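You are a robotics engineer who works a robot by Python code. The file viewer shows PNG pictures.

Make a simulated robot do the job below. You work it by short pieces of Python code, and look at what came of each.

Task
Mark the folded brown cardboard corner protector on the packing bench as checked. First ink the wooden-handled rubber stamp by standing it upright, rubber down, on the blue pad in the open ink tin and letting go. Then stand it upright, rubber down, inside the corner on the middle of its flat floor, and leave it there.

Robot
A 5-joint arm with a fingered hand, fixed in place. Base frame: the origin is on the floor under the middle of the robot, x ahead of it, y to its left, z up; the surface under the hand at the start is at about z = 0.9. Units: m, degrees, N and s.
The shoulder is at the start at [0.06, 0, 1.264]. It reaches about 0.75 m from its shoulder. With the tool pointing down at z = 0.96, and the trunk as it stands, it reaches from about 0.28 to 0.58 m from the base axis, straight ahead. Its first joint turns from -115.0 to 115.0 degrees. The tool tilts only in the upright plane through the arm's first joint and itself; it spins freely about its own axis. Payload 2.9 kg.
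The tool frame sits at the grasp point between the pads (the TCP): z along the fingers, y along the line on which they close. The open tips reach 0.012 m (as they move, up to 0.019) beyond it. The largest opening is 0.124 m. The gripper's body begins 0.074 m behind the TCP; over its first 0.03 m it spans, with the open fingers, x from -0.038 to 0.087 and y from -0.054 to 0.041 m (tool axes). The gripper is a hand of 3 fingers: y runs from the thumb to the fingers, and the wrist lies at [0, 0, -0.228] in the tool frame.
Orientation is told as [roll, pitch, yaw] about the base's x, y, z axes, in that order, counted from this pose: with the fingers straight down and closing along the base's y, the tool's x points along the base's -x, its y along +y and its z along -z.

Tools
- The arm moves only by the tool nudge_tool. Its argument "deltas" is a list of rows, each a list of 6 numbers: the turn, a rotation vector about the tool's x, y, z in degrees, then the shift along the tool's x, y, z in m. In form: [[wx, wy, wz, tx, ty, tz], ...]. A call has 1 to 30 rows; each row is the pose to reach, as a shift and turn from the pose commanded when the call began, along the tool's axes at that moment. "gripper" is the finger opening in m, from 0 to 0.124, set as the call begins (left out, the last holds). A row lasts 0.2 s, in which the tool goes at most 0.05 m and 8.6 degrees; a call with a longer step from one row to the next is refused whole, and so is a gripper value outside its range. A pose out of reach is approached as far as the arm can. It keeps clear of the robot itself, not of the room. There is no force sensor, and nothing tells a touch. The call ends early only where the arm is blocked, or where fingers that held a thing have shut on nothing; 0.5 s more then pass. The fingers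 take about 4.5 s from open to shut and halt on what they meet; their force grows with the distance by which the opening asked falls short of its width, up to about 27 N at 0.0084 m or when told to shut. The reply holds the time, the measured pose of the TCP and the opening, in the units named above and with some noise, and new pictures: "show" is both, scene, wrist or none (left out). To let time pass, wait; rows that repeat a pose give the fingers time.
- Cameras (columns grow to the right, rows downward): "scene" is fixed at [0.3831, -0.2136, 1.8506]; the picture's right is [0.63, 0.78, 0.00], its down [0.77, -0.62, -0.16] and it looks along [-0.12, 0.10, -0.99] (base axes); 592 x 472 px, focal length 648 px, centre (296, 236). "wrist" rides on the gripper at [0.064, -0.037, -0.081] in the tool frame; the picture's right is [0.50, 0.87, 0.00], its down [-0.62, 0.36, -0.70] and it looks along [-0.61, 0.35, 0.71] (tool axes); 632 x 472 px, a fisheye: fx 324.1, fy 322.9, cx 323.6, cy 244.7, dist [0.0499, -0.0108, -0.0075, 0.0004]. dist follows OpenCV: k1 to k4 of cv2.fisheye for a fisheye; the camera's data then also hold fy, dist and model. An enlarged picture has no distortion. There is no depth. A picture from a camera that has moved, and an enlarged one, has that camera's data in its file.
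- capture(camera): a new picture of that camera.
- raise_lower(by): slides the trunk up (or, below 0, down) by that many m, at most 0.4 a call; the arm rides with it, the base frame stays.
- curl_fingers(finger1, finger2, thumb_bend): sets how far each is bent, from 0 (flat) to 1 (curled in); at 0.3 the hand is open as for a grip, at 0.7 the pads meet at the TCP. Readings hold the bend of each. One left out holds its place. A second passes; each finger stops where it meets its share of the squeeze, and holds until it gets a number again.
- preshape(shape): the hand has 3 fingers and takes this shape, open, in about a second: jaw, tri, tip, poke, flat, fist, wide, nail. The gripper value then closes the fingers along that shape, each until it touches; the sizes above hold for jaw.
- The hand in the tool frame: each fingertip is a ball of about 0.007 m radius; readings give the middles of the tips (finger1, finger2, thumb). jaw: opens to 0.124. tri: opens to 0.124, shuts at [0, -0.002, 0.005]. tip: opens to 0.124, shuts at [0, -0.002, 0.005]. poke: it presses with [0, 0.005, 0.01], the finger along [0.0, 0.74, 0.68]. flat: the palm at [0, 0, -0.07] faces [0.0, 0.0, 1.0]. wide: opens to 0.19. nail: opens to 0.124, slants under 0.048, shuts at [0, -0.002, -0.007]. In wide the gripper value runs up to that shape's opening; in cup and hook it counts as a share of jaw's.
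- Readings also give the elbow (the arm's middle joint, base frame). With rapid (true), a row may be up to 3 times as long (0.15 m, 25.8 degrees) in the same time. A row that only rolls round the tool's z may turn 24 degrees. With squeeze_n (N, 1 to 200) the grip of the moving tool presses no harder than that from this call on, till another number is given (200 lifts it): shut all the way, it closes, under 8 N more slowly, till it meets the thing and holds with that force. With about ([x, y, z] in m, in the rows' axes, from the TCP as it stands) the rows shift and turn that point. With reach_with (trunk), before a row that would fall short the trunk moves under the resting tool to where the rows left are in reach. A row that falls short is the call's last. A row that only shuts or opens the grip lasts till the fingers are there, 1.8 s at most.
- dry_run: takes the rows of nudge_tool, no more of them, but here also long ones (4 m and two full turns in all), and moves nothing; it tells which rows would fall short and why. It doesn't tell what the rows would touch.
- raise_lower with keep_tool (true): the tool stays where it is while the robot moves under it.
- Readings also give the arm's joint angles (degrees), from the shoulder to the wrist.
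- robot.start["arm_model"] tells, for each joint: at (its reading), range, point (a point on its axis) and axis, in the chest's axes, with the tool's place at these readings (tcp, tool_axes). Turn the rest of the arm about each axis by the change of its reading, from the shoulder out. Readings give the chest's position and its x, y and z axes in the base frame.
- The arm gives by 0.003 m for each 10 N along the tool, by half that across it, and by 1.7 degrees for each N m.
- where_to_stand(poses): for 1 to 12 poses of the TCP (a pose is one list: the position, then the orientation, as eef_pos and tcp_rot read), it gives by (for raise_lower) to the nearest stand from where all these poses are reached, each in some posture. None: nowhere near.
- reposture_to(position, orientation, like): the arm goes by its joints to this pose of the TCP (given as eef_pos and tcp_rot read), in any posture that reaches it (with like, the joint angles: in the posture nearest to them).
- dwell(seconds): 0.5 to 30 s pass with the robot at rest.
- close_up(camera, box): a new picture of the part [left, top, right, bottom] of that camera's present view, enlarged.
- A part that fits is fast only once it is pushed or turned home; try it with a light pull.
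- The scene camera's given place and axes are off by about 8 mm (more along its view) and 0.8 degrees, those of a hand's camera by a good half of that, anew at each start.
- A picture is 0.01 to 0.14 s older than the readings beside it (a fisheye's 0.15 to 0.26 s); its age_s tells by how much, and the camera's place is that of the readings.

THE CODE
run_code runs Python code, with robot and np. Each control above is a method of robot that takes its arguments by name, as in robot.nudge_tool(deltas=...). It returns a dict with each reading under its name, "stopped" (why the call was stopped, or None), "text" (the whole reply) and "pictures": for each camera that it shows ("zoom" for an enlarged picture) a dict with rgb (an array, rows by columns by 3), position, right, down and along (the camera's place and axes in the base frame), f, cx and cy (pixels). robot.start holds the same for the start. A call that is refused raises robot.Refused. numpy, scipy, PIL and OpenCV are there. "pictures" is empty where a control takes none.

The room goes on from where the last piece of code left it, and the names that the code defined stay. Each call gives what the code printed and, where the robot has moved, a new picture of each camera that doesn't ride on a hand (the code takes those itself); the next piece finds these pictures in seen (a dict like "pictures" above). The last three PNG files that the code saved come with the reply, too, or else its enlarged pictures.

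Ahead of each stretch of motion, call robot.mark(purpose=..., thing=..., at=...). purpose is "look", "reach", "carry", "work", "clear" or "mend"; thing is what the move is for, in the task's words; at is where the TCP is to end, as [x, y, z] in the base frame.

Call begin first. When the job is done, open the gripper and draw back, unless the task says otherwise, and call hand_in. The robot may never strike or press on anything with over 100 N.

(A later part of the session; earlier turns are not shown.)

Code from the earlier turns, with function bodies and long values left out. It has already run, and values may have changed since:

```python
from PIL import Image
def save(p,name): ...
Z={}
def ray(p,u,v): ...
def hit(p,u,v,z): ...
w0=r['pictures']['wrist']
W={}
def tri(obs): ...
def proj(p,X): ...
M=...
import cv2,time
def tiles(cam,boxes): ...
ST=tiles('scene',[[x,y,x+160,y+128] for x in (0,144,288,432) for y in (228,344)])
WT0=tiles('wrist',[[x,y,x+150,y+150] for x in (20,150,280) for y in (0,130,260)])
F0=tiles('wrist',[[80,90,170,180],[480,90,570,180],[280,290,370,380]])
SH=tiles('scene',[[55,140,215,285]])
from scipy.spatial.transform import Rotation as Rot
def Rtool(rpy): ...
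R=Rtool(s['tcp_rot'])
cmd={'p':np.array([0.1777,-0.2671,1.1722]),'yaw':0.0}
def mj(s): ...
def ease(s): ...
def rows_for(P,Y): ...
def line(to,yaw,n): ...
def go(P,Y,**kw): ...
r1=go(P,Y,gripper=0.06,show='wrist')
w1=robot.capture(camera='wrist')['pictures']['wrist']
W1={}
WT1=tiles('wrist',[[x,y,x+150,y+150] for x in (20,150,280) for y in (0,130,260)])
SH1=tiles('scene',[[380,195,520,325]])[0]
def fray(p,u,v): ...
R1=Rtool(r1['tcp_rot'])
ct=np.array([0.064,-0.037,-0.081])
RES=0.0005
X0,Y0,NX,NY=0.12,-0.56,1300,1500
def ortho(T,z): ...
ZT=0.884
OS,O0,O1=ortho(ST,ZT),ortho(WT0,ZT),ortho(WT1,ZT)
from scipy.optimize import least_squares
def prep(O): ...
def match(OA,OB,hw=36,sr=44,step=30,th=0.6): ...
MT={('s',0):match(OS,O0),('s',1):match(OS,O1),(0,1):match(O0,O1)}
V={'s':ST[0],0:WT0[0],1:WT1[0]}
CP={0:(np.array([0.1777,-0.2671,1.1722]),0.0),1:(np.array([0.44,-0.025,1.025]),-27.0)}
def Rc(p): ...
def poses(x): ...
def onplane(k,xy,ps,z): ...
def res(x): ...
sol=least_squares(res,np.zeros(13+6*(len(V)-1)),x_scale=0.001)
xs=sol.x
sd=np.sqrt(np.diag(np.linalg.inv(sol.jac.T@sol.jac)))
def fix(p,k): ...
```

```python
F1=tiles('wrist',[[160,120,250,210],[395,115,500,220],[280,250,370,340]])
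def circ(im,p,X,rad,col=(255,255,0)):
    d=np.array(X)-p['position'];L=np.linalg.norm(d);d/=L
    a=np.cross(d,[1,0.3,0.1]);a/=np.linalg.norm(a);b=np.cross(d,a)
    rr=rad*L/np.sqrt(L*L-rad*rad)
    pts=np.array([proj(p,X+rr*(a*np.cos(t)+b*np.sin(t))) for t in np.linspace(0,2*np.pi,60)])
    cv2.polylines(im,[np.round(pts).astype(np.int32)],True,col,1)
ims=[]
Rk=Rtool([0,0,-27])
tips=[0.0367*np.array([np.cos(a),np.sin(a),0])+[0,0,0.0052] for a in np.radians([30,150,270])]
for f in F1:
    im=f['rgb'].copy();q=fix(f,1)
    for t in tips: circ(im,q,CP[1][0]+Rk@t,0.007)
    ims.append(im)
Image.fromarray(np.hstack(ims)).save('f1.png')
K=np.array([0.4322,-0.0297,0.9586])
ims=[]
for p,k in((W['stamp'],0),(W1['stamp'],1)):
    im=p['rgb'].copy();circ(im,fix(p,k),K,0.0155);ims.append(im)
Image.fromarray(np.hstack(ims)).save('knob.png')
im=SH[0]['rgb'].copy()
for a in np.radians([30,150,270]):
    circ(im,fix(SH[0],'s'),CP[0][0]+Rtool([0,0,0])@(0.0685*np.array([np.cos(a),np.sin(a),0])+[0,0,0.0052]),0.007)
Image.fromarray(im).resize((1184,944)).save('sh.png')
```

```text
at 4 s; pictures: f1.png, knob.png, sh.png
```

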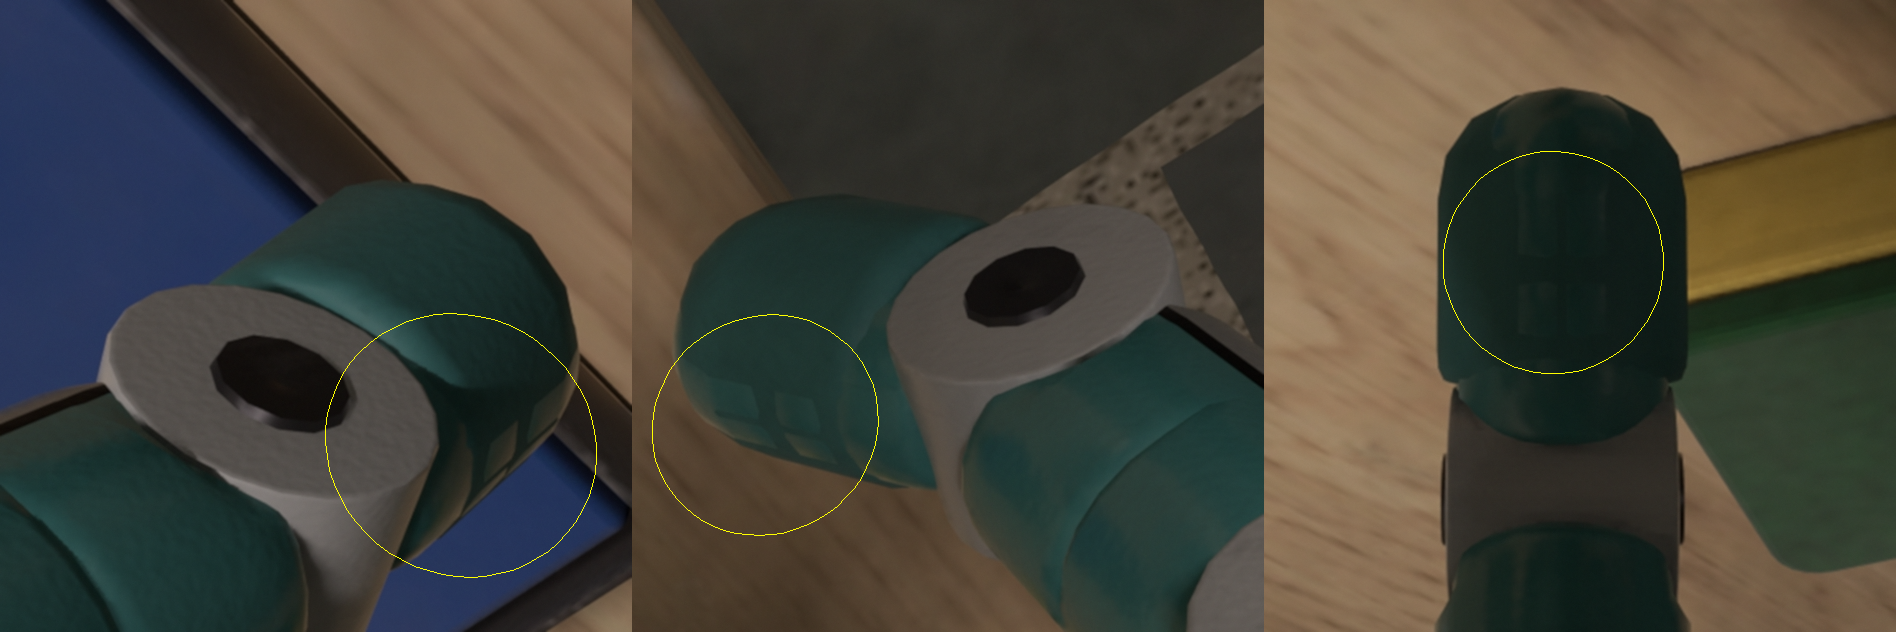

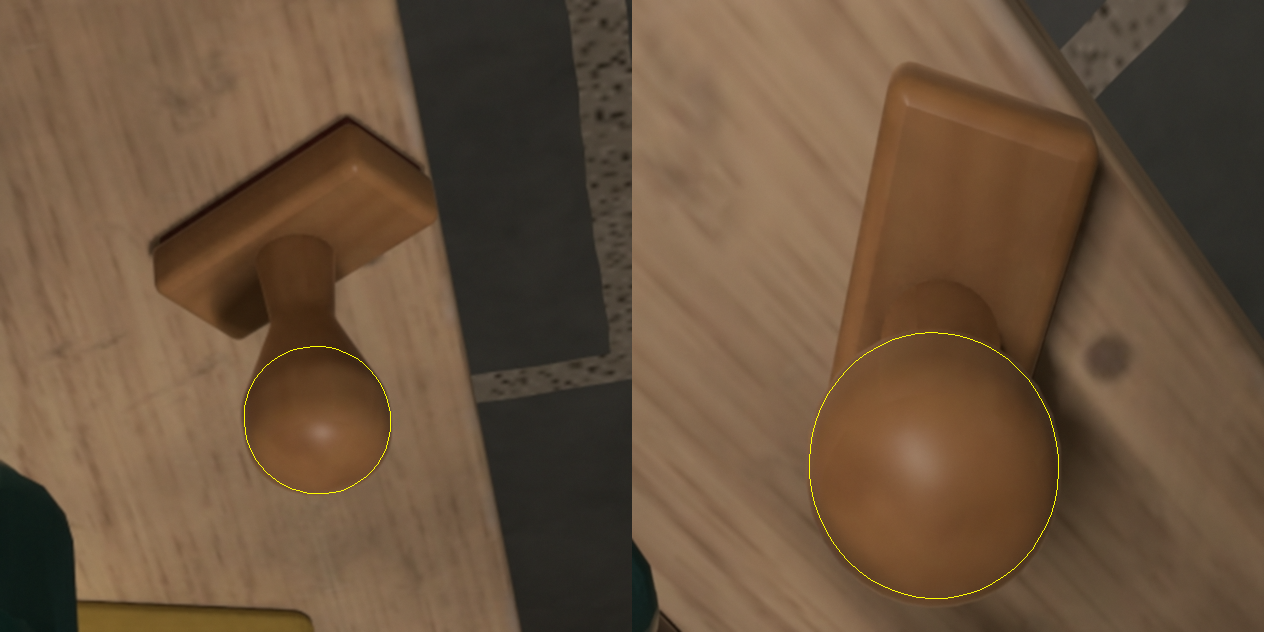

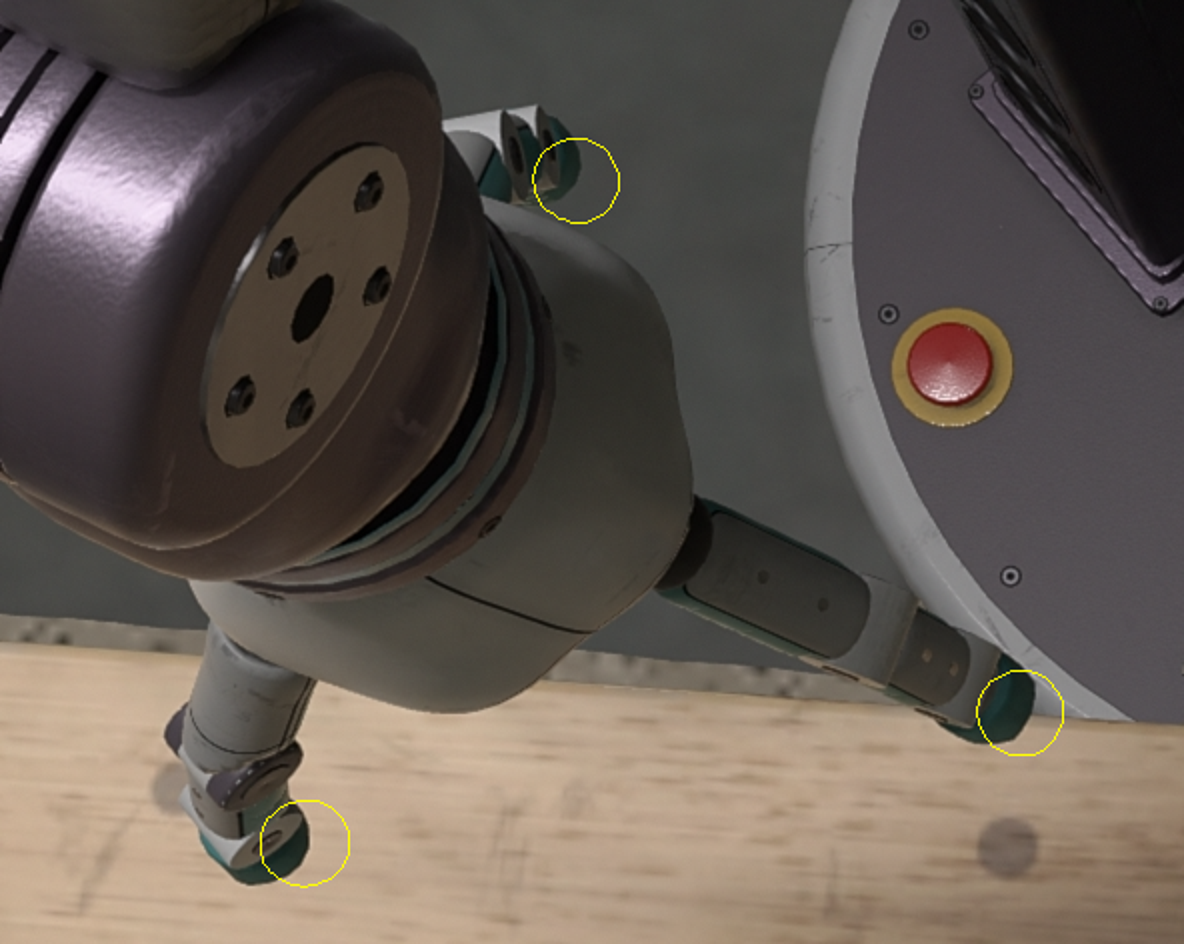

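```python
def fpt(k,ang,r,z,h=0):
    a=np.radians(ang);e=np.array([np.cos(a),np.sin(a),0]);t=np.array([-np.sin(a),np.cos(a),0])
    return CP[k][0]+Rtool([0,0,CP[k][1]])@(r*e+h*t+[0,0,z])
# (picture, view, hand pose, finger angle, side, u, v)
PIN=[(F0[0],0,0,270,1,294,373),(F0[1],0,0,30,-1,289,373),(F0[2],0,0,150,1,195,391),(F0[2],0,0,150,-1,406,391),
(SH[0],'s',0,270,-1,135,420),(SH[0],'s',0,30,1,276,75),(SH[0],'s',0,150,1,469,358.5),
(F1[0],1,1,270,1,281,378),(F1[1],1,1,30,-1,392,284),(F1[2],1,1,150,1,179,498),(F1[2],1,1,150,-1,419,498)]
TIP=[(F0[0],0,0,270,372,335),(F0[1],0,0,30,228,335),(F0[2],0,0,150,299.5,198),(F1[0],1,1,270,437,325),(F1[1],1,1,30,168,315),(F1[2],1,1,150,298,212)]
TR={0:0.0685,1:0.0367}
def fixx(p,k,ps):
    q=dict(p);q['position']=ps[k][0]
    for a in('right','down','along'): q[a]=ps[k][1]@V[k][a]
    return q
def res_f(y):
    x=y[7:];ps=poses(x);r=[]
    for p,k,hk,ang,sd_,u,v in PIN:
        q=fixx(p,k,ps);X=fpt(hk,ang,y[2*hk],y[2*hk+1],sd_*y[4])
        r.append((proj(q,X)-[u,v])/q['f']*((X-q['position'])@q['along'])/0.0005)
    for p,k,hk,ang,u,v in TIP:
        q=fixx(p,k,ps);X=fpt(hk,ang,TR[hk]+y[5],0.0052+y[6])
        r.append((proj(q,X)-[u,v])/q['f']*((X-q['position'])@q['along'])/0.001)
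    return np.r_[np.concatenate(r),y[5]/0.001,y[6]/0.001]
def res2(y): return np.r_[res_f(y),res(y[7:])]
sol=least_squares(res2,np.r_[.07,-.009,.046,-.007,.008,0,0,xs],x_scale=0.001);ys=sol.x;xs=ys[7:]
sd=np.sqrt(np.diag(np.linalg.inv(sol.jac.T@sol.jac)))
print(ys,sd,res_f(ys).round(1),sep='\n')
PT={}
for k,(n,a,b) in M.items():
    PT[k],e=tri([(fix(Z[n],'s'),*a),(fix(W[n],0),*b)]);print(k,PT[k],e)
print(tri([(fix(Z['stamp'],'s'),331,197),(fix(W['stamp'],0),316,420),(fix(W1['stamp'],1),302,470)]),ZT+xs[12])
```

```text
[ 0.0656 -0.0119  0.044  -0.0114  0.007   0.0005 -0.0001  0.004   0.001
 -0.0037 -0.0057  0.009  -0.0295  0.0004  0.0034  0.0049 -0.0022 -0.0003
  0.0036  0.0143 -0.0001  0.0003 -0.0011 -0.0003  0.0005  0.0004  0.0002
 -0.0003  0.0011  0.0002 -0.0008 -0.0006]
[0.0003 0.0012 0.0005 0.0012 0.0002 0.0005 0.0009 0.0013 0.0011 0.0014
 0.0012 0.0016 0.0013 0.0005 0.0009 0.001  0.0011 0.0014 0.0014 0.0013
 0.0005 0.0005 0.0005 0.0011 0.0011 0.0011 0.0005 0.0004 0.0005 0.0011
 0.0011 0.0011]
[ 0.7  0.4 -0.  -0.2  0.6  0.1 -0.4 -0.   0.8  0.9 -0.2 -1.6 -0.7 -0.3
 -3.4 -3.6 -3.1  3.9  1.8  0.   2.1 -0.   0.4 -0.3 -0.8 -0.7  0.1  0.5
  0.3  0.6  1.1  0.6  1.  -0.5  0.5 -0.1]
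knob [ 0.439  -0.0306  0.9591] [0.0001 0.0001]
st_a [ 0.4082 -0.0367  0.9142] [0. 0.]
st_b [ 0.4132 -0.0104  0.9136] [0.0002 0.0002]
st_c [ 0.4713 -0.0236  0.913 ] [0.0005 0.0005]
st_d [ 0.4647 -0.0501  0.9134] [0.0005 0.0005]
floor_out [ 0.3786 -0.3636  0.9193] [0.0002 0.0002]
floor_r [ 0.4156 -0.2625  0.9208] [0.0024 0.0024]
A_out [ 0.2643 -0.3211  1.017 ] [0. 0.]
A_in [ 0.2836 -0.3279  1.0168] [0.0001 0.0001]
C_out [ 0.3102 -0.1993  1.0168] [0.0002 0.0002]
B_out [ 0.4241 -0.2402  1.0159] [0.0005 0.0005]
B_in [ 0.4173 -0.2593  1.0158] [0.0001 0.0001]
C_in [ 0.3218 -0.2251  1.0165] [0.0001 0.0001]
spot1 [ 0.26   -0.2604  0.8986] [0.0001 0.0001]
spot2 [ 0.3431 -0.1677  0.8758] [0.0292 0.0292]
pad_a [ 0.4331 -0.1371  0.9122] [0.0009 0.0009]
pad_b [ 0.5126 -0.0767  0.9114] [0.0002 0.0002]
pad_c [ 0.5504 -0.1251  0.9107] [0. 0.]
tin_a [ 0.4283 -0.1369  0.9146] [0.0001 0.0001]
(array([ 0.439 , -0.0306,  0.959 ]), array([0.0001, 0.0001, 0.0001])) 0.8982517729222691
at 4 s; pictures: none, as the robot has not moved
```

```python
PIN=[p for p in PIN if not(p[2]==1 and p[3]==270)]
sol=least_squares(res2,ys,x_scale=0.001);ys=sol.x;xs=ys[7:]
print(ys,res_f(ys).round(1),sep='\n')
for k,(n,a,b) in M.items():
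    PT[k],e=tri([(fix(Z[n],'s'),*a),(fix(W[n],0),*b)]);print(k,PT[k],e)
K,e=tri([(fix(Z['stamp'],'s'),331,197),(fix(W['stamp'],0),316,420),(fix(W1['stamp'],1),302,470)]);print('knob',K,e,'bench',ZT+xs[12])
zt=fix(Z['tin'],'s');wt=fix(W1['tin'],1)
print(tri([(zt,182,207),(wt,214,288)]),tri([(zt,417,254),(wt,478,491)]),tri([(zt,441,107),(wt,596,414)]))
pad=np.array([hit(zt,u,v,0.911) for u,v in[(207,60),(441,107),(417,254),(182,207)]]);print(pad,pad.mean(0))
ang=lambda d:np.degrees(np.arctan2(d[1],d[0]))
print('pad ang',ang(pad[1]-pad[0]+pad[2]-pad[3]),'stamp ang',ang(PT['st_d']-PT['st_a']+PT['st_c']-PT['st_b']))
zc=fix(Z['corner'],'s')
fl=np.array([hit(zc,u,v,0.9185) for u,v in[(222,425),(150,209),(447,341)]]);print(fl)
print(ang(PT['C_in']-PT['A_in']),ang(PT['B_in']-PT['C_in']),np.linalg.norm(PT['C_in']-PT['A_in']),np.linalg.norm(PT['B_in']-PT['C_in']),(PT['A_in']+PT['B_in'])/2,(PT['C_in']+fl[0])/2)
q=fix(w1,1);print(Rk.T@(q['position']-CP[1][0]))
for (u,v),a,s_ in(((106,218),270,1),((530,218),30,-1)):
    a=np.radians(a);e=np.array([np.cos(a),np.sin(a),0]);t=np.array([-np.sin(a),np.cos(a),0])
    c=Rk.T@(q['position']-CP[1][0]);d=Rk.T@fray(q,u,v);X=c+d*(s_*0.0085-c@t)/(d@t);print(X@e,X[2],np.linalg.norm(X-c))
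```

```text
[ 0.0657 -0.012   0.0469 -0.0096  0.007   0.0006 -0.0001  0.0043  0.0013
 -0.0026 -0.0054  0.0091 -0.0278  0.0008  0.0034  0.0047 -0.0022  0.0009
  0.0025  0.0139  0.0001 -0.     -0.001  -0.0003  0.0005  0.0005  0.0002
  0.0001  0.001   0.0002 -0.0007 -0.0006]
[ 0.5  0.3 -0.1 -0.   0.2  0.  -0.8 -0.   0.6  0.8  0.1 -1.6 -0.7 -0.1
 -0.2 -0.2  0.3  0.1 -0.2  0.1  0.4 -0.4 -0.9 -0.6 -0.1  0.4 -0.6  0.6
  0.3  0.8  0.1 -0.4  0.6 -0.1]
knob [ 0.4389 -0.0298  0.9589] [0.0001 0.0001]
st_a [ 0.4081 -0.0358  0.9139] [0. 0.]
st_b [ 0.4131 -0.0095  0.9133] [0.0002 0.0002]
st_c [ 0.4713 -0.0227  0.9127] [0.0005 0.0005]
st_d [ 0.4647 -0.0492  0.9131] [0.0005 0.0005]
floor_out [ 0.379  -0.3633  0.919 ] [0.0002 0.0002]
floor_r [ 0.4159 -0.262   0.9205] [0.0024 0.0024]
A_out [ 0.2645 -0.3209  1.0168] [0. 0.]
A_in [ 0.2839 -0.3277  1.0166] [0.0001 0.0001]
C_out [ 0.3102 -0.199   1.0166] [0.0002 0.0002]
B_out [ 0.4244 -0.2397  1.0158] [0.0005 0.0005]
B_in [ 0.4176 -0.2588  1.0157] [0.0001 0.0001]
C_in [ 0.3219 -0.2248  1.0163] [0.0001 0.0001]
spot1 [ 0.26   -0.2601  0.8983] [0.0001 0.0001]
spot2 [ 0.3431 -0.1672  0.8755] [0.0292 0.0292]
pad_a [ 0.4332 -0.1364  0.9119] [0.0009 0.0009]
pad_b [ 0.5127 -0.0757  0.9111] [0.0002 0.0002]
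pad_c [ 0.5507 -0.1241  0.9104] [0. 0.]
tin_a [ 0.4284 -0.1362  0.9143] [0.0001 0.0001]
knob [ 0.4389 -0.0297  0.9588] [0.0001 0.0001 0.0001] bench 0.8979387569257437
(array([ 0.4726, -0.1855,  0.9101]), array([0.0003, 0.0003])) (array([ 0.5502, -0.1245,  0.9115]), array([0.0003, 0.0003])) (array([ 0.5125, -0.0758,  0.911 ]), array([0.0002, 0.0002]))
[[ 0.4336 -0.1371  0.911 ]
 [ 0.5126 -0.0755  0.911 ]
 [ 0.5505 -0.1242  0.911 ]
 [ 0.4723 -0.1856  0.911 ]] [ 0.4923 -0.1306  0.911 ]
pad ang 38.02936001167093 stamp ang -12.986144383298726
[[ 0.379  -0.3636  0.9185]
 [ 0.2851 -0.328   0.9185]
 [ 0.4164 -0.2645  0.9185]]
69.7213004466007 -19.596404596081076 0.10979559759585003 0.10151844279499184 [ 0.3507 -0.2933  1.0161] [ 0.3504 -0.2942  0.9674]
[ 0.0587 -0.0336 -0.0805]
0.05261866165562959 -0.03858246278503378 0.06811200633309379
0.051099544318689176 -0.03793825009388399 0.06781891532020258
at 4 s; pictures: none, as the robot has not moved
```

```python
G=[0.4389,-0.0297,0.961]
robot.mark(purpose='reach',thing='wooden-handled rubber stamp',at=G)
r2=go(*line(G,-27,6))
w2=robot.capture(camera='wrist')['pictures']['wrist'];save(w2,'w2.png')
W2=tiles('wrist',[[200,60,440,300]])[0]
# calibrated camera in the tool frame
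qs=[fix(V[k],k) for k in(0,1)]
CT=np.mean([Rtool([0,0,CP[k][1]]).T@(qs[k]['position']-CP[k][0]) for k in(0,1)],0)
CR=Rot.from_matrix([Rtool([0,0,CP[k][1]]).T@Rc(qs[k]) for k in(0,1)]).mean().as_matrix()
def wfix(p,pos=None,yaw=None):
    pos=cmd['p'] if pos is None else pos;yaw=cmd['yaw'] if yaw is None else yaw
    R=Rtool([0,0,yaw]);q=dict(p);q['position']=pos+R@CT;C=R@CR
    q['right'],q['down'],q['along']=C[:,0],C[:,1],C[:,2];return q
def poly(im,p,pts,col=(0,255,0)):
    cv2.polylines(im,[np.round([proj(p,x) for x in pts]).astype(np.int32)],True,col,1)
def rect(c,a,l,w):
    a=np.radians(a);e=np.array([np.cos(a),np.sin(a),0]);t=np.array([-np.sin(a),np.cos(a),0])
    return [np.array(c)+i*e*l/2+j*t*w/2 for i,j in((-1,-1),(-1,1),(1,1),(1,-1))]
Q2=wfix(W2);im=W2['rgb'].copy();circ(im,Q2,K,0.0157);poly(im,Q2,rect([K[0],K[1],0.9135],-13,0.06,0.028))
Image.fromarray(im).save('w2z.png');print(CT)
```

```text
clock: 5.2
eef_pos: [0.4408, -0.0298, 0.9629]
tcp_rot: [-0.1, 0.0, -26.9]
grip_width: 0.0596
shape: jaw
bend: [0.51, 0.51, 0.51]
fingertips: [[0.0318, 0.0188, 0.0052], [-0.0314, 0.0182, 0.0058], [0.0006, -0.0369, 0.0048]]
joint angles: [4.6, 58.3, 0.0, 100.3, 0.0, 21.5, -67.7]
elbow: [0.325, -0.0221, 1.3909]
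joints allow a turn about the tool's z of: [240.0, -100.0]
trunk travel left (down, up): [-0.805, 0.185]
chest position: [0.0012, 0.0005, 1.2638]
chest axes: [[1.0, 0.0, -0.0011], [0.0, 1.0, -0.0009], [0.0011, 0.0009, 1.0]]
stopped None cmd {'p': array([ 0.4389, -0.0297,  0.961 ]), 'yaw': -27.0}
[ 0.0596 -0.0339 -0.0808]
at 5 s; pictures: scene, w2.png, w2z.png
```

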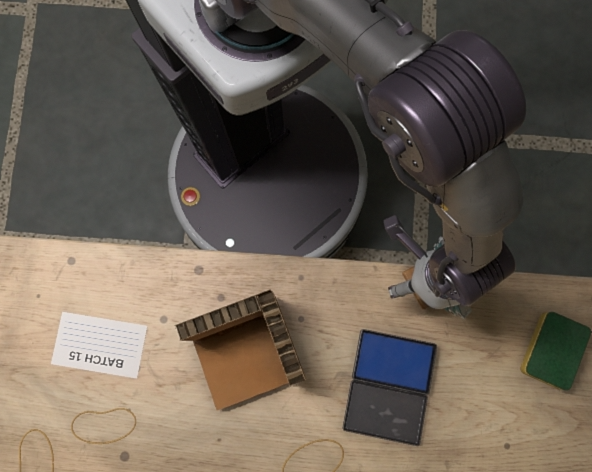

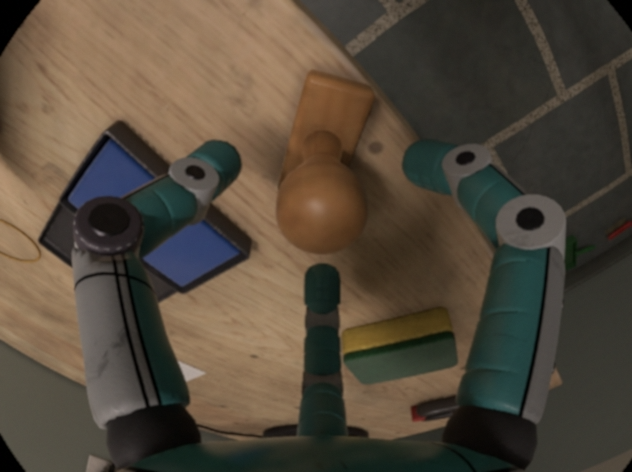

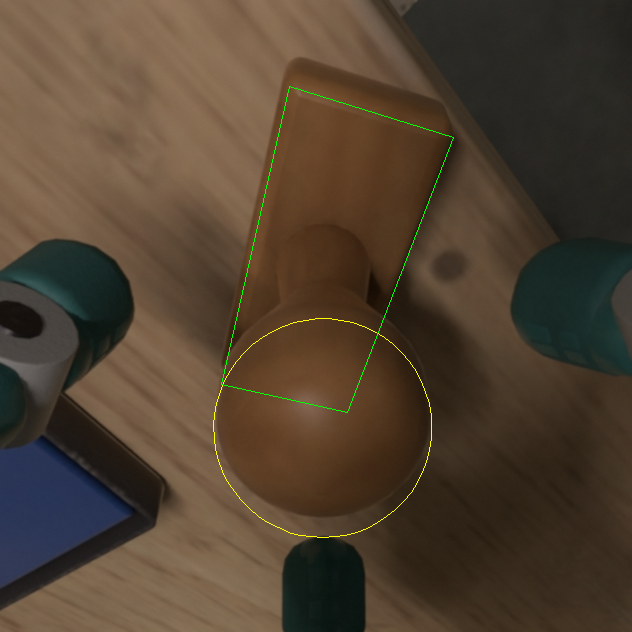

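```python
print(W2['position'],W2['along'],W2['age_s'],w2['position'])
W2=tiles('wrist',[[200,60,440,300]])[0]
print(W2['position'],W2['along'],W2['age_s'])
print(Rk.T@(W2['position']-cmd['p']))
def wfix2(p):
    C=Rc(p);q=dict(p);q['position']=p['position']+C@xs[6:9];D=Rot.from_rotvec(C@xs[9:12]).as_matrix()
    for a in('right','down','along'): q[a]=D@p[a]
    return q
im=W2['rgb'].copy()
for Q2,col in((wfix(W2),(255,255,0)),(wfix2(W2),(0,255,255))):
    circ(im,Q2,K,0.0157,col);poly(im,Q2,rect([K[0],K[1],0.9135],-13,0.06,0.028),col)
Image.fromarray(im).save('w2z.png')
WT2=tiles('wrist',[[x,y,x+150,y+150] for x in (20,150,280) for y in (0,130,260)])
O2=ortho(WT2,ZT)
V[2]=WT2[0];CP[2]=(cmd['p'].copy(),-27.)
MT[(1,2)]=match(O1,O2);MT[(0,2)]=match(O0,O2);MT[('s',2)]=match(OS,O2,sr=60)
print({k:len(v) for k,v in MT.items()})
sol=least_squares(res2,np.r_[ys,np.zeros(6)],x_scale=0.001);ys=sol.x;xs=ys[7:];print(ys)
K,e=tri([(fix(Z['stamp'],'s'),331,197),(fix(W['stamp'],0),316,420),(fix(W1['stamp'],1),302,470)]);print('knob',K,e,'bench',ZT+xs[12])
for k in(0,1,2): print(Rtool([0,0,CP[k][1]]).T@(fix(V[k],k)['position']-CP[k][0]))
```

```text
[ 0.3656 -0.0335  1.0435] [ 0.6976  0.0378 -0.7154] 0.203 [ 0.3656 -0.0335  1.0435]
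[ 0.3656 -0.0335  1.0435] [ 0.6976  0.0378 -0.7154] 0.203
[ 0.0636 -0.0367 -0.0825]
{('s', 0): 240, ('s', 1): 108, (0, 1): 118, (1, 2): 159, (0, 2): 117, ('s', 2): 88}
[ 0.0659 -0.0118  0.0468 -0.0094  0.007   0.0007 -0.      0.0052  0.0019
 -0.0019 -0.0062  0.0098 -0.028   0.0007  0.0041  0.0041 -0.0018  0.0003
  0.0028  0.0133 -0.0002 -0.0001 -0.0018 -0.0002  0.0006  0.0008  0.0003
  0.0004 -0.0003  0.0002 -0.001  -0.0002  0.0001 -0.0003  0.0021 -0.0002
  0.0003 -0.0007]
knob [ 0.4392 -0.0296  0.9583] [0.0001 0.0001 0.0001] bench 0.8973055978220215
[ 0.0607 -0.0343 -0.0812]
[ 0.0586 -0.0334 -0.0801]
[ 0.0586 -0.0334 -0.0845]
at 5 s; pictures: w2z.png
```

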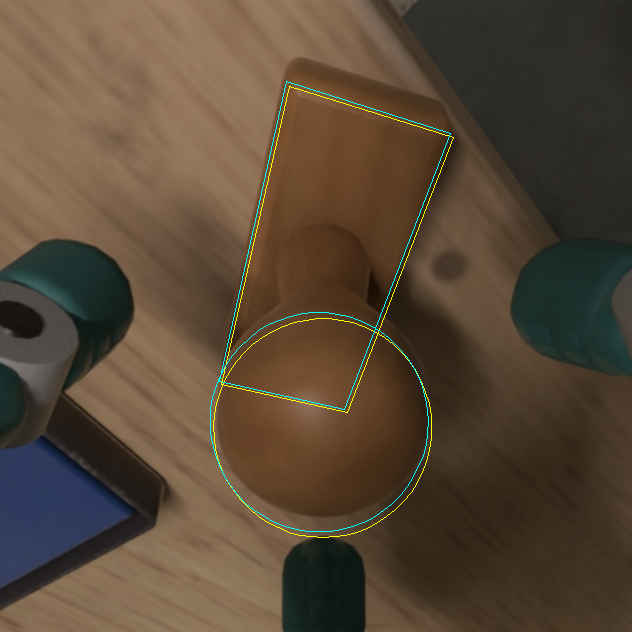

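```python
r3=go([cmd['p'].copy()],[-27],gripper=0.0,squeeze_n=12)
def look(name,box=[200,60,440,300]):
    w=robot.capture(camera='wrist');save(w['pictures']['wrist'],name+'.png')
    z=tiles('wrist',[box])[0];save(z,name+'z.png')
    print(w['text'],Rtool([0,0,cmd['yaw']]).T@(z['position']-cmd['p']))
    return w['pictures']['wrist'],z
w3,W3=look('w3')
im=W3['rgb'].copy();Q=wfix(W3);circ(im,Q,K,0.0157);poly(im,Q,rect([K[0],K[1],0.913],-13,0.06,0.028));Image.fromarray(im).save('w3z.png')
```

```text
clock: 7.4
eef_pos: [0.4406, -0.0298, 0.963]
tcp_rot: [-0.1, 0.0, -26.9]
grip_width: 0.0263
shape: jaw
bend: [0.61, 0.62, 0.62]
fingertips: [[0.0176, 0.0111, 0.005], [-0.0168, 0.0105, 0.0031], [-0.0001, -0.0173, 0.0044]]
joint angles: [4.6, 58.3, 0.0, 100.4, 0.0, 21.5, -67.7]
elbow: [0.325, -0.0221, 1.3909]
joints allow a turn about the tool's z of: [240.0, -100.0]
trunk travel left (down, up): [-0.805, 0.185]
chest position: [0.0012, 0.0005, 1.2638]
chest axes: [[1.0, 0.0, -0.001], [0.0, 1.0, -0.0009], [0.001, 0.0009, 1.0]]
stopped None cmd {'p': array([ 0.4389, -0.0297,  0.961 ]), 'yaw': -27.0}
taken [ 0.0638 -0.0368 -0.0826]
at 7 s; pictures: scene, w3.png, w3z.png
```

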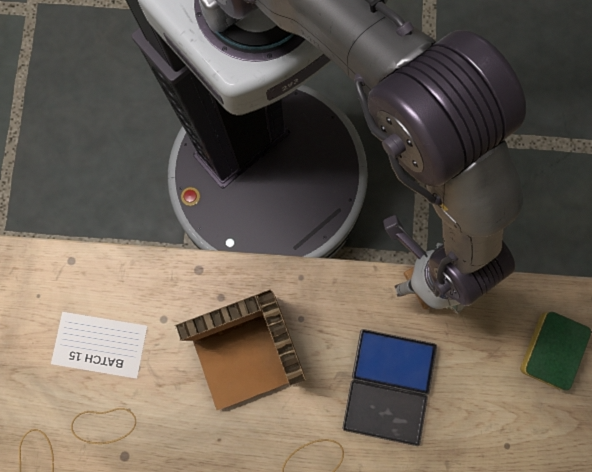

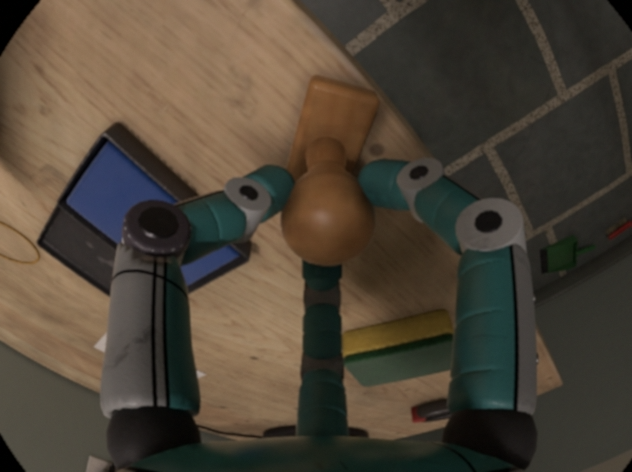

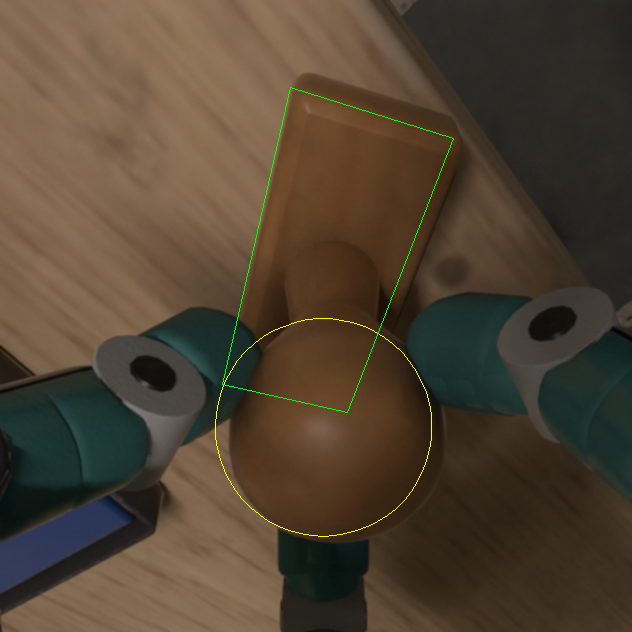

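```python
def bez(ctrl,yaw,n,y0=0.15,y1=0.9):
    from math import comb
    C=np.array([cmd['p']]+[np.array(c,float) for c in ctrl]);m=len(C)-1
    t=np.linspace(0,1,400);B=sum(comb(m,i)*((1-t)**(m-i)*t**i)[:,None]*C[i] for i in range(m+1))
    L=np.r_[0,np.cumsum(np.linalg.norm(np.diff(B,axis=0),axis=1))];L/=L[-1]
    S=[ease((i+1)/n) for i in range(n)]
    P=[np.array([np.interp(s,L,B[:,k]) for k in range(3)]) for s in S]
    Y=[cmd['yaw']+(yaw-cmd['yaw'])*ease(np.clip(((i+1)/n-y0)/(y1-y0),0,1)) for i in range(n)]
    return P,Y
H=np.array([0.4912,-0.1315,0.990])
P,Y=bez([cmd['p']+[0,0,0.065],H+[0,0,0.035],H],24,13,0.18,0.96)
print(np.c_[P,Y],np.abs(np.diff(Y)).max())
robot.mark(purpose='carry',thing='rubber stamp to the blue pad in the ink tin',at=[0.4912,-0.1315,0.974])
r4=go(P,Y)
w4,W4=look('w4')
W4b=tiles('wrist',[[190,10,460,280]])[0]
im=W4b['rgb'].copy();Q=wfix2(W4b);poly(im,Q,pad);Image.fromarray(im).save('w4b.png')
```

```text
[[  0.4389  -0.0297   0.9632 -27.    ]
 [  0.4392  -0.0304   0.9697 -27.    ]
 [  0.4406  -0.033    0.9798 -26.4687]
 [  0.444   -0.0395   0.9914 -23.7012]
 [  0.4497  -0.0506   1.0018 -18.8196]
 [  0.4571  -0.0651   1.0092 -12.2887]
 [  0.4653  -0.0812   1.0131  -4.7305]
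 [  0.4735  -0.0971   1.0135   3.1354]
 [  0.4809  -0.1114   1.0109  10.5598]
 [  0.4867  -0.1227   1.0055  16.8358]
 [  0.4901  -0.1293   0.9983  21.3659]
 [  0.4911  -0.1314   0.9922  23.7185]
 [  0.4912  -0.1315   0.99    24.    ]] 7.865835525413992
clock: 10.5
eef_pos: [0.4918, -0.1319, 0.9893]
tcp_rot: [0.2, 0.4, 24.0]
grip_width: 0.0262
shape: jaw
bend: [0.61, 0.62, 0.62]
fingertips: [[0.018, 0.0095, 0.0052], [-0.0168, 0.0105, 0.0031], [-0.0003, -0.0169, 0.0052]]
joint angles: [17.0, 63.2, 0.0, 75.4, 0.0, 41.7, -131.1]
elbow: [0.3226, -0.0783, 1.3672]
joints allow a turn about the tool's z of: [300.0, -40.0]
trunk travel left (down, up): [-0.805, 0.185]
chest position: [0.0021, 0.0012, 1.2645]
chest axes: [[1.0, 0.0, -0.0011], [0.0, 1.0, -0.0005], [0.0011, 0.0005, 1.0]]
stopped None cmd {'p': array([ 0.4912, -0.1315,  0.99  ]), 'yaw': 24.0}
taken [ 0.064  -0.0381 -0.0811]
at 10 s; pictures: scene, w4.png, w4z.png, w4b.png
```

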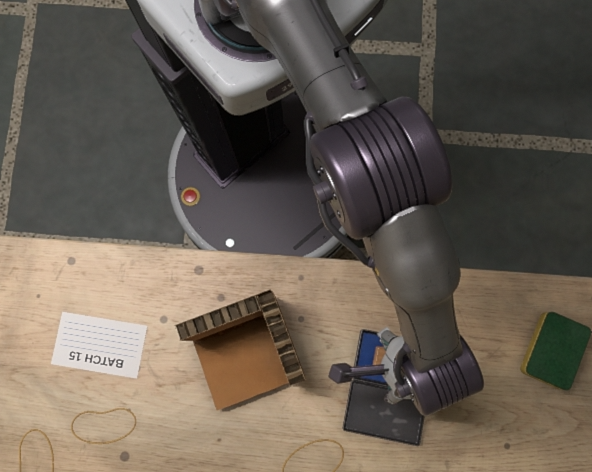

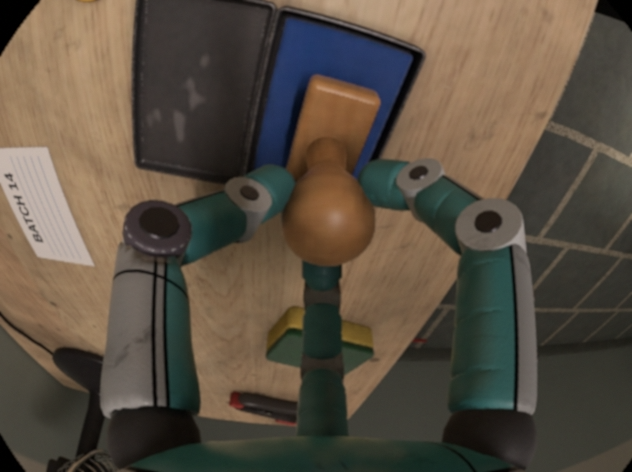

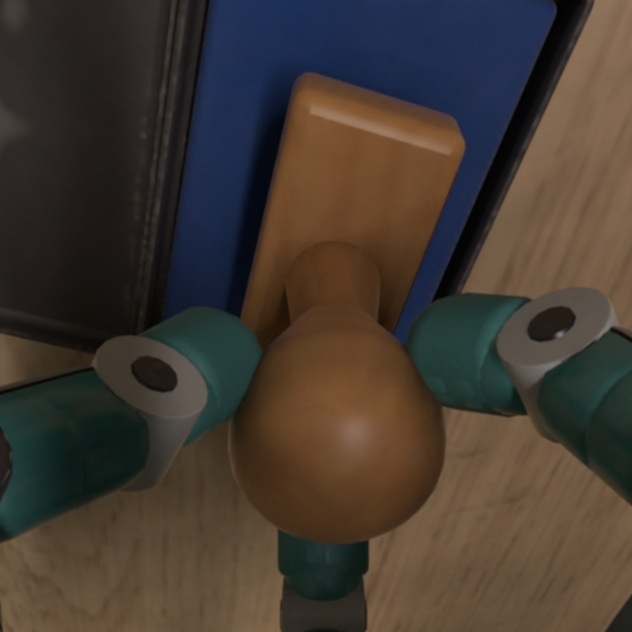

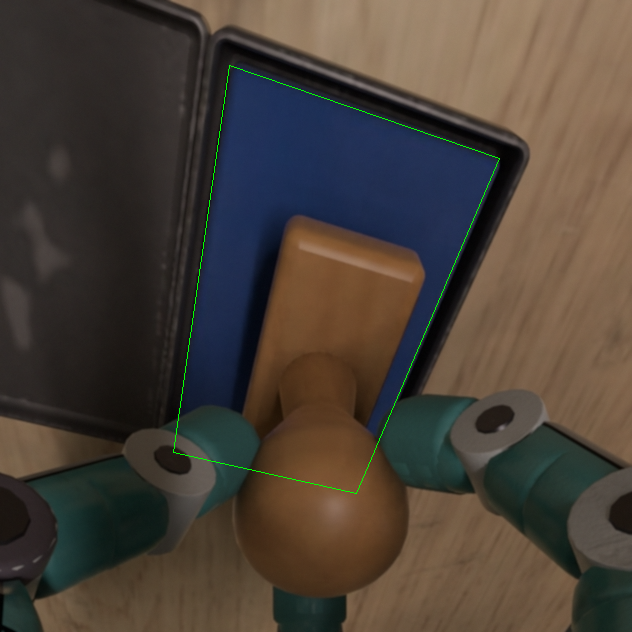

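```python
from scipy.ndimage import map_coordinates,gaussian_filter
def knobfit(p,c0,r0,angs,rad=0.0157):
    I=gaussian_filter(p['rgb'].astype(float),(1,1,0))+2
    F=np.stack([np.log(I[...,2]/I[...,0])*2,np.log(I.mean(-1))],-1);pts=[]
    for a in np.radians(angs):
        rr=np.arange(r0-9,r0+9,0.25);u=c0[0]+rr*np.cos(a);v=c0[1]+rr*np.sin(a)
        g=sum(np.gradient(map_coordinates(F[...,k],[v,u],order=3))**2 for k in range(2));i=g.argmax();pts.append((u[i]+.5,v[i]+.5))
    D=np.array([ray(p,*x) for x in pts])
    s=least_squares(lambda n:D@n-1,np.linalg.lstsq(D,np.ones(len(D)),rcond=None)[0],loss='soft_l1',f_scale=1e-4);n=s.x
    al=np.arccos(1/np.linalg.norm(n));return p['position']+n/np.linalg.norm(n)*rad/np.sin(al),al
A=list(range(-15,65,4))+list(range(125,200,4))
q=fix(W2,2);X,al=knobfit(q,(323,412),106,A);rad=np.linalg.norm(K-q['position'])*np.sin(al);print('radius',rad,X,K)
print(knobfit(q,(323,412),106,A,rad)[0])
q4=wfix2(W4);X4,_=knobfit(q4,(337,433),108,A,rad);print('knob now',X4, 'in tool',Rtool(r4['tcp_rot']).T@(X4-r4['eef_pos']))
print('at grip',knobfit(wfix2(W3),(337,433),108,A,rad)[0])
a0,b0=hit(q,299,91,0.913),hit(q,437,133,0.913);print(a0-K,b0-K,np.linalg.norm(a0-b0))
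a1,b1=hit(q4,311,109,X4[2]-0.0453),hit(q4,449,151,X4[2]-0.0453);Rz=Rot.from_euler('z',-51,degrees=True).as_matrix();print(Rz@(a1-X4),Rz@(b1-X4),np.linalg.norm(a1-b1))
```

```text
radius 0.015611417343002006 [ 0.4401 -0.0297  0.9582] [ 0.4392 -0.0296  0.9583]
[ 0.4397 -0.0297  0.9586]
knob now [ 0.4903 -0.1295  0.9884] in tool [0.0004 0.0028 0.0009]
at grip [ 0.441  -0.0272  0.9603]
[-0.0303 -0.0055 -0.0453] [-0.025   0.0181 -0.0453] 0.02421287484428819
[-0.0308 -0.0054 -0.0453] [-0.0255  0.0179 -0.0453] 0.02388259861556056
at 10 s; pictures: none, as the robot has not moved
```

```python
D=[0.4925,-0.1323,0.972]
robot.mark(purpose='carry',thing='rubber stamp onto the blue pad',at=D)
r5=go(*line(D,24,5))
w5,W5=look('w5')
q5=wfix2(W5);X5,_=knobfit(q5,(337,435),108,A,rad);print('knob now',X5,'in tool',Rtool(r5['tcp_rot']).T@(X5-r5['eef_pos']))
```

```text
clock: 12.0
eef_pos: [0.4927, -0.1332, 0.9743]
tcp_rot: [0.1, 0.3, 24.0]
grip_width: 0.0265
shape: jaw
bend: [0.61, 0.62, 0.63]
fingertips: [[0.0188, 0.0101, 0.0041], [-0.0159, 0.0104, 0.004], [0.0001, -0.0167, 0.0039]]
joint angles: [17.1, 65.8, 0.0, 74.1, 0.0, 40.3, -131.1]
elbow: [0.3293, -0.0819, 1.3526]
joints allow a turn about the tool's z of: [300.0, -40.0]
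trunk travel left (down, up): [-0.805, 0.185]
chest position: [0.0016, 0.0014, 1.2645]
chest axes: [[1.0, 0.0, -0.0007], [0.0, 1.0, -0.0006], [0.0007, 0.0006, 1.0]]
stopped None cmd {'p': array([ 0.4925, -0.1323,  0.972 ]), 'yaw': 24.0}
taken [ 0.0646 -0.0374 -0.0839]
knob now [ 0.4909 -0.13    0.9744] in tool [ 0.0003  0.0037 -0.0001]
at 12 s; pictures: scene, w5.png, w5z.png
```

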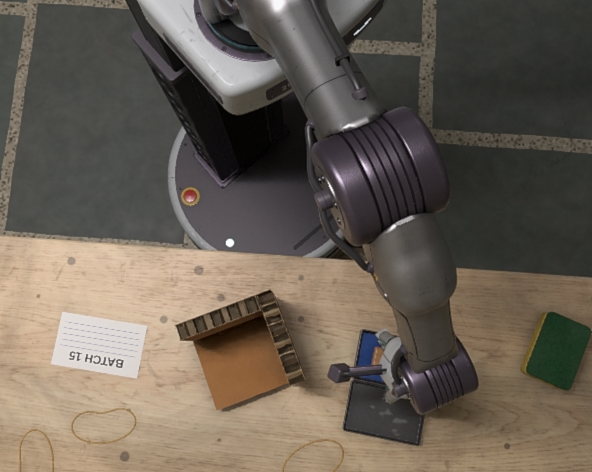

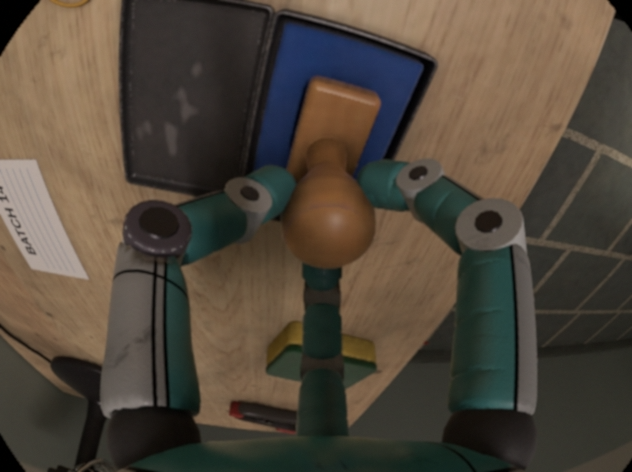

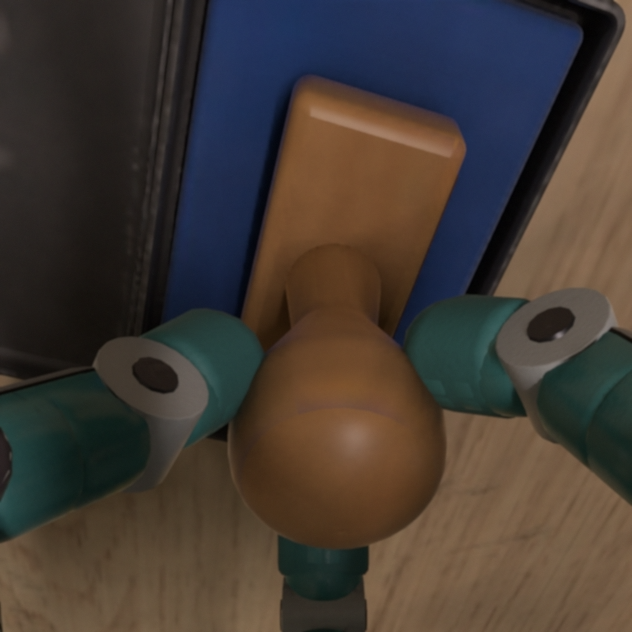

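```python
robot.mark(purpose='clear',thing='rubber stamp standing on the blue pad',at=D)
r6=go([cmd['p'].copy()],[24],gripper=0.06)
r6=robot.dwell(seconds=1.5);print(r6['text'])
w6,W6=look('w6')
```

```text
clock: 13.1
eef_pos: [0.4921, -0.1337, 0.9734]
tcp_rot: [0.2, 0.3, 24.0]
grip_width: 0.0599
shape: jaw
bend: [0.51, 0.51, 0.5]
fingertips: [[0.0323, 0.0181, 0.0049], [-0.0312, 0.0179, 0.0039], [0.0001, -0.0365, 0.0044]]
joint angles: [17.1, 65.9, 0.0, 74.1, 0.0, 40.2, -131.1]
elbow: [0.3293, -0.0819, 1.3526]
joints allow a turn about the tool's z of: [300.0, -40.0]
trunk travel left (down, up): [-0.805, 0.185]
chest position: [0.0021, 0.0012, 1.2645]
chest axes: [[1.0, 0.0, -0.0011], [0.0, 1.0, -0.0005], [0.0011, 0.0005, 1.0]]
stopped None cmd {'p': array([ 0.4925, -0.1323,  0.972 ]), 'yaw': 24.0}
clock: 14.6
eef_pos: [0.4921, -0.1337, 0.9734]
tcp_rot: [0.2, 0.3, 24.0]
grip_width: 0.0602
shape: jaw
bend: [0.51, 0.51, 0.5]
fingertips: [[0.0323, 0.0181, 0.0049], [-0.0321, 0.0171, 0.0051], [-0.0001, -0.0372, 0.0049]]
joint angles: [17.1, 65.9, 0.0, 74.1, 0.0, 40.2, -131.1]
elbow: [0.3293, -0.0819, 1.3526]
trunk travel left (down, up): [-0.805, 0.185]
chest position: [0.0021, 0.0012, 1.2645]
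chest axes: [[1.0, 0.0, -0.0011], [0.0, 1.0, -0.0005], [0.0011, 0.0005, 1.0]]
taken [ 0.0652 -0.0373 -0.0821]
at 15 s; pictures: scene, w6.png, w6z.png
```

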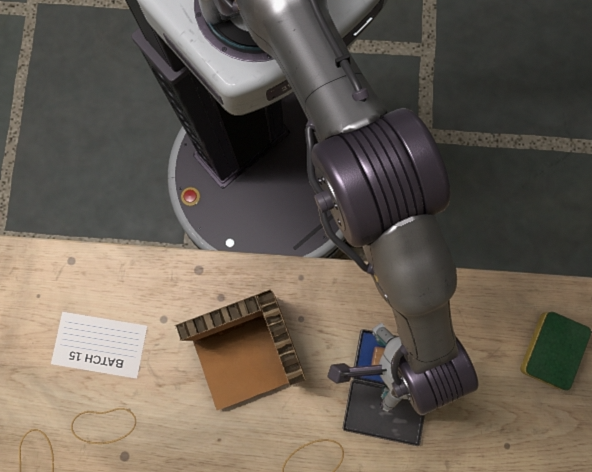

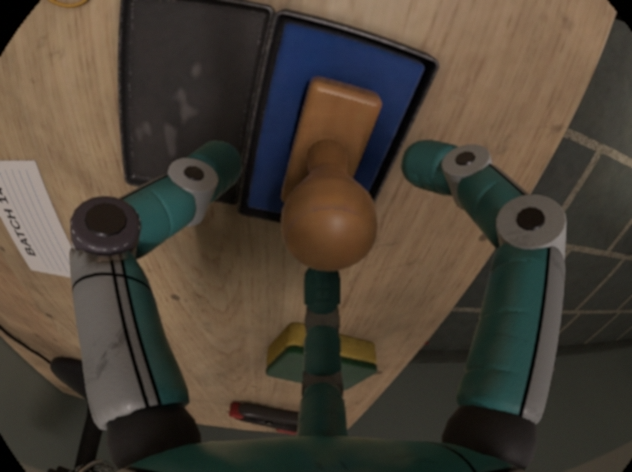

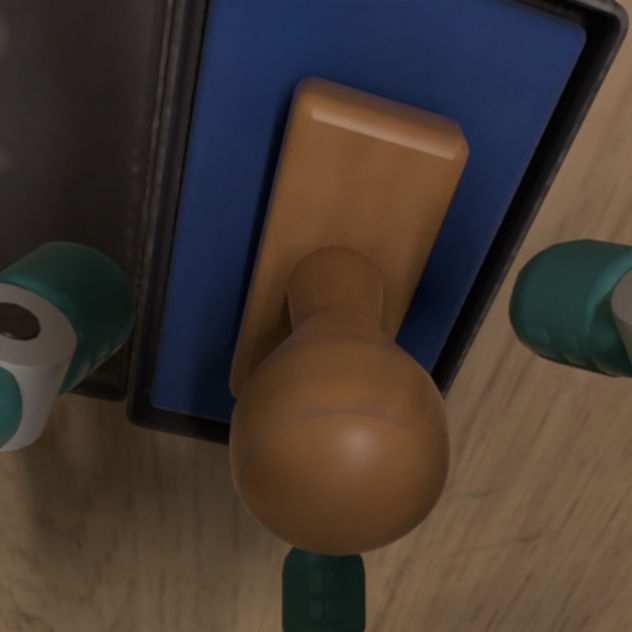

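```python
q6=wfix2(W6);X6,_=knobfit(q6,(340,445),109,A,rad);print('knob free',X6,'in tool',Rtool(r6['tcp_rot']).T@(X6-r6['eef_pos']))
robot.mark(purpose='reach',thing='inked rubber stamp',at=D)
r7=go([cmd['p'].copy()],[24],gripper=0.0,squeeze_n=12)
w7,W7=look('w7')
q7=wfix2(W7);X7,_=knobfit(q7,(340,448),110,A,rad);KT=Rtool(r7['tcp_rot']).T@(X7-r7['eef_pos']);print('knob held',X7,'in tool',KT)
for k,(n,a,b) in M.items(): PT[k],e=tri([(fix(Z[n],'s'),*a),(fix(W[n],0),*b)])
FC=(PT['A_in']+PT['B_in']+PT['C_in']+PT['floor_out'])/4;FC[2]=0.918;print(FC,PT['floor_out'],PT['C_in'])
eB=np.array([np.cos(np.radians(-20)),np.sin(np.radians(-20)),0]);eA=np.array([eB[1],-eB[0],0])
def walld(X):
    d=np.atleast_2d(X)-PT['C_in'];l=np.c_[d@eB,d@eA,d[:,2]];o=[]
    for lo,hi in(([-.021,-.021,-.12],[0,.11,0]),([-.021,-.021,-.12],[.102,0,0])):
        o.append(np.linalg.norm(np.maximum(np.maximum(lo-l,l-hi),0),axis=1))
    return np.min(o,0)
def clear(p,yaw,kr=0.048,tr=0.023):
    R=Rtool([0,0,yaw]);k=p+R@KT
    st=np.array([x for z in(-.061,-.045) for l in(.062,.03,0) for x in rect(k+[0,0,z],yaw+14,l,.03)])
    f=[]
    for a in np.radians([30,150,270]):
        e=np.array([np.cos(a),np.sin(a),0]);J=[.028*e+[0,0,-.075],kr*e+[0,0,-.035],tr*e+[0,0,.005]]
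        f+=[p+R@(J[i]*(1-s)+J[i+1]*s) for i in(0,1) for s in np.linspace(0,1,6)]
    return walld(st).min(),walld(np.array(f)).min()-0.0125
T=FC-Rtool([0,0,-39])@KT*[1,1,0]+0.0015*eB;H2=T.copy();H2[2]=1.02
P,Y=bez([cmd['p']+[0,0,0.16],(cmd['p']+H2)/2+[0.01,-0.01,0.16],H2+[0,0,0.14],H2],-39,19,0.15,0.85)
for p,y in zip(P,Y): print(p,round(y,1),np.round(clear(p,y),3))
print(np.linalg.norm(np.diff(P,axis=0),axis=1).max(),np.abs(np.diff(Y)).max())
T[2]=0.978;print(T,clear(T,-39),clear(T,-39,0.052,0.037))
print(robot.dry_run(deltas=rows_for(P,Y))['text'])
```

```text
knob free [ 0.4897 -0.1304  0.9741] in tool [ 0.0008  0.004  -0.0007]
clock: 16.9
eef_pos: [0.4922, -0.1337, 0.9733]
tcp_rot: [0.2, 0.3, 24.0]
grip_width: 0.0261
shape: jaw
bend: [0.63, 0.63, 0.63]
fingertips: [[0.0157, 0.0082, 0.0033], [-0.0164, 0.0091, 0.0036], [0.0007, -0.0161, 0.0036]]
joint angles: [17.1, 65.9, 0.0, 74.1, 0.0, 40.2, -131.1]
elbow: [0.3293, -0.0819, 1.3526]
joints allow a turn about the tool's z of: [300.0, -40.0]
trunk travel left (down, up): [-0.805, 0.185]
chest position: [0.0022, 0.0012, 1.2644]
chest axes: [[1.0, 0.0, -0.0012], [0.0, 1.0, -0.0005], [0.0012, 0.0005, 1.0]]
stopped None cmd {'p': array([ 0.4925, -0.1323,  0.972 ]), 'yaw': 24.0}
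taken [ 0.0651 -0.0373 -0.082 ]
knob held [ 0.4916 -0.1291  0.9743] in tool [-0.0014  0.0045 -0.001 ]
[ 0.3508 -0.2939  0.918 ] [ 0.3791 -0.3637  0.9184] [ 0.3221 -0.2248  1.0158]
[ 0.4925 -0.1323  0.9747] 24.0 [0.096 0.095]
[ 0.4924 -0.1325  0.9827] 24.0 [0.096 0.095]
[ 0.4919 -0.1331  0.9957] 24.0 [0.095 0.095]
[ 0.4907 -0.1349  1.0134] 22.8 [0.093 0.095]
[ 0.4879 -0.1388  1.0348] 20.0 [0.089 0.094]
[ 0.4827 -0.146   1.0589] 15.7 [0.08  0.091]
[ 0.4739 -0.1577  1.0834] 10.0 [0.067 0.089]
[ 0.4608 -0.1745  1.1055] 3.4 [0.056 0.089]
[ 0.4436 -0.1957  1.1221] -3.8 [0.052 0.092]
[ 0.4233 -0.2193  1.1312] -11.2 [0.055 0.098]
[ 0.402  -0.2431  1.1312] -18.4 [0.055 0.098]
[ 0.382  -0.2642  1.1216] -25.0 [0.046 0.088]
[ 0.3664 -0.2799  1.1037] -30.7 [0.032 0.073]
[ 0.3566 -0.2893  1.0821] -35.0 [0.026 0.057]
[ 0.3515 -0.2941  1.0612] -37.8 [0.022 0.042]
[ 0.3493 -0.2961  1.0437] -39.0 [0.02  0.029]
[ 0.3485 -0.2968  1.0307] -39.0 [0.02  0.023]
[ 0.3483 -0.297   1.0227] -39.0 [0.02 0.02]
[ 0.3483 -0.297   1.02  ] -39.0 [0.02  0.019]
0.032422382736016525 7.423328314903177
[ 0.3483 -0.297   0.978 ] (np.float64(0.019866072071621936), np.float64(0.005320908355436176)) (np.float64(0.019866072071621936), np.float64(0.0026966722394741426))
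every row is in reach
fingertips at the last pose, as now bent (base frame): [[0.342, -0.28, 1.017], [0.366, -0.3, 1.017], [0.338, -0.309, 1.017]]
at 17 s; pictures: scene, w7.png, w7z.png
```

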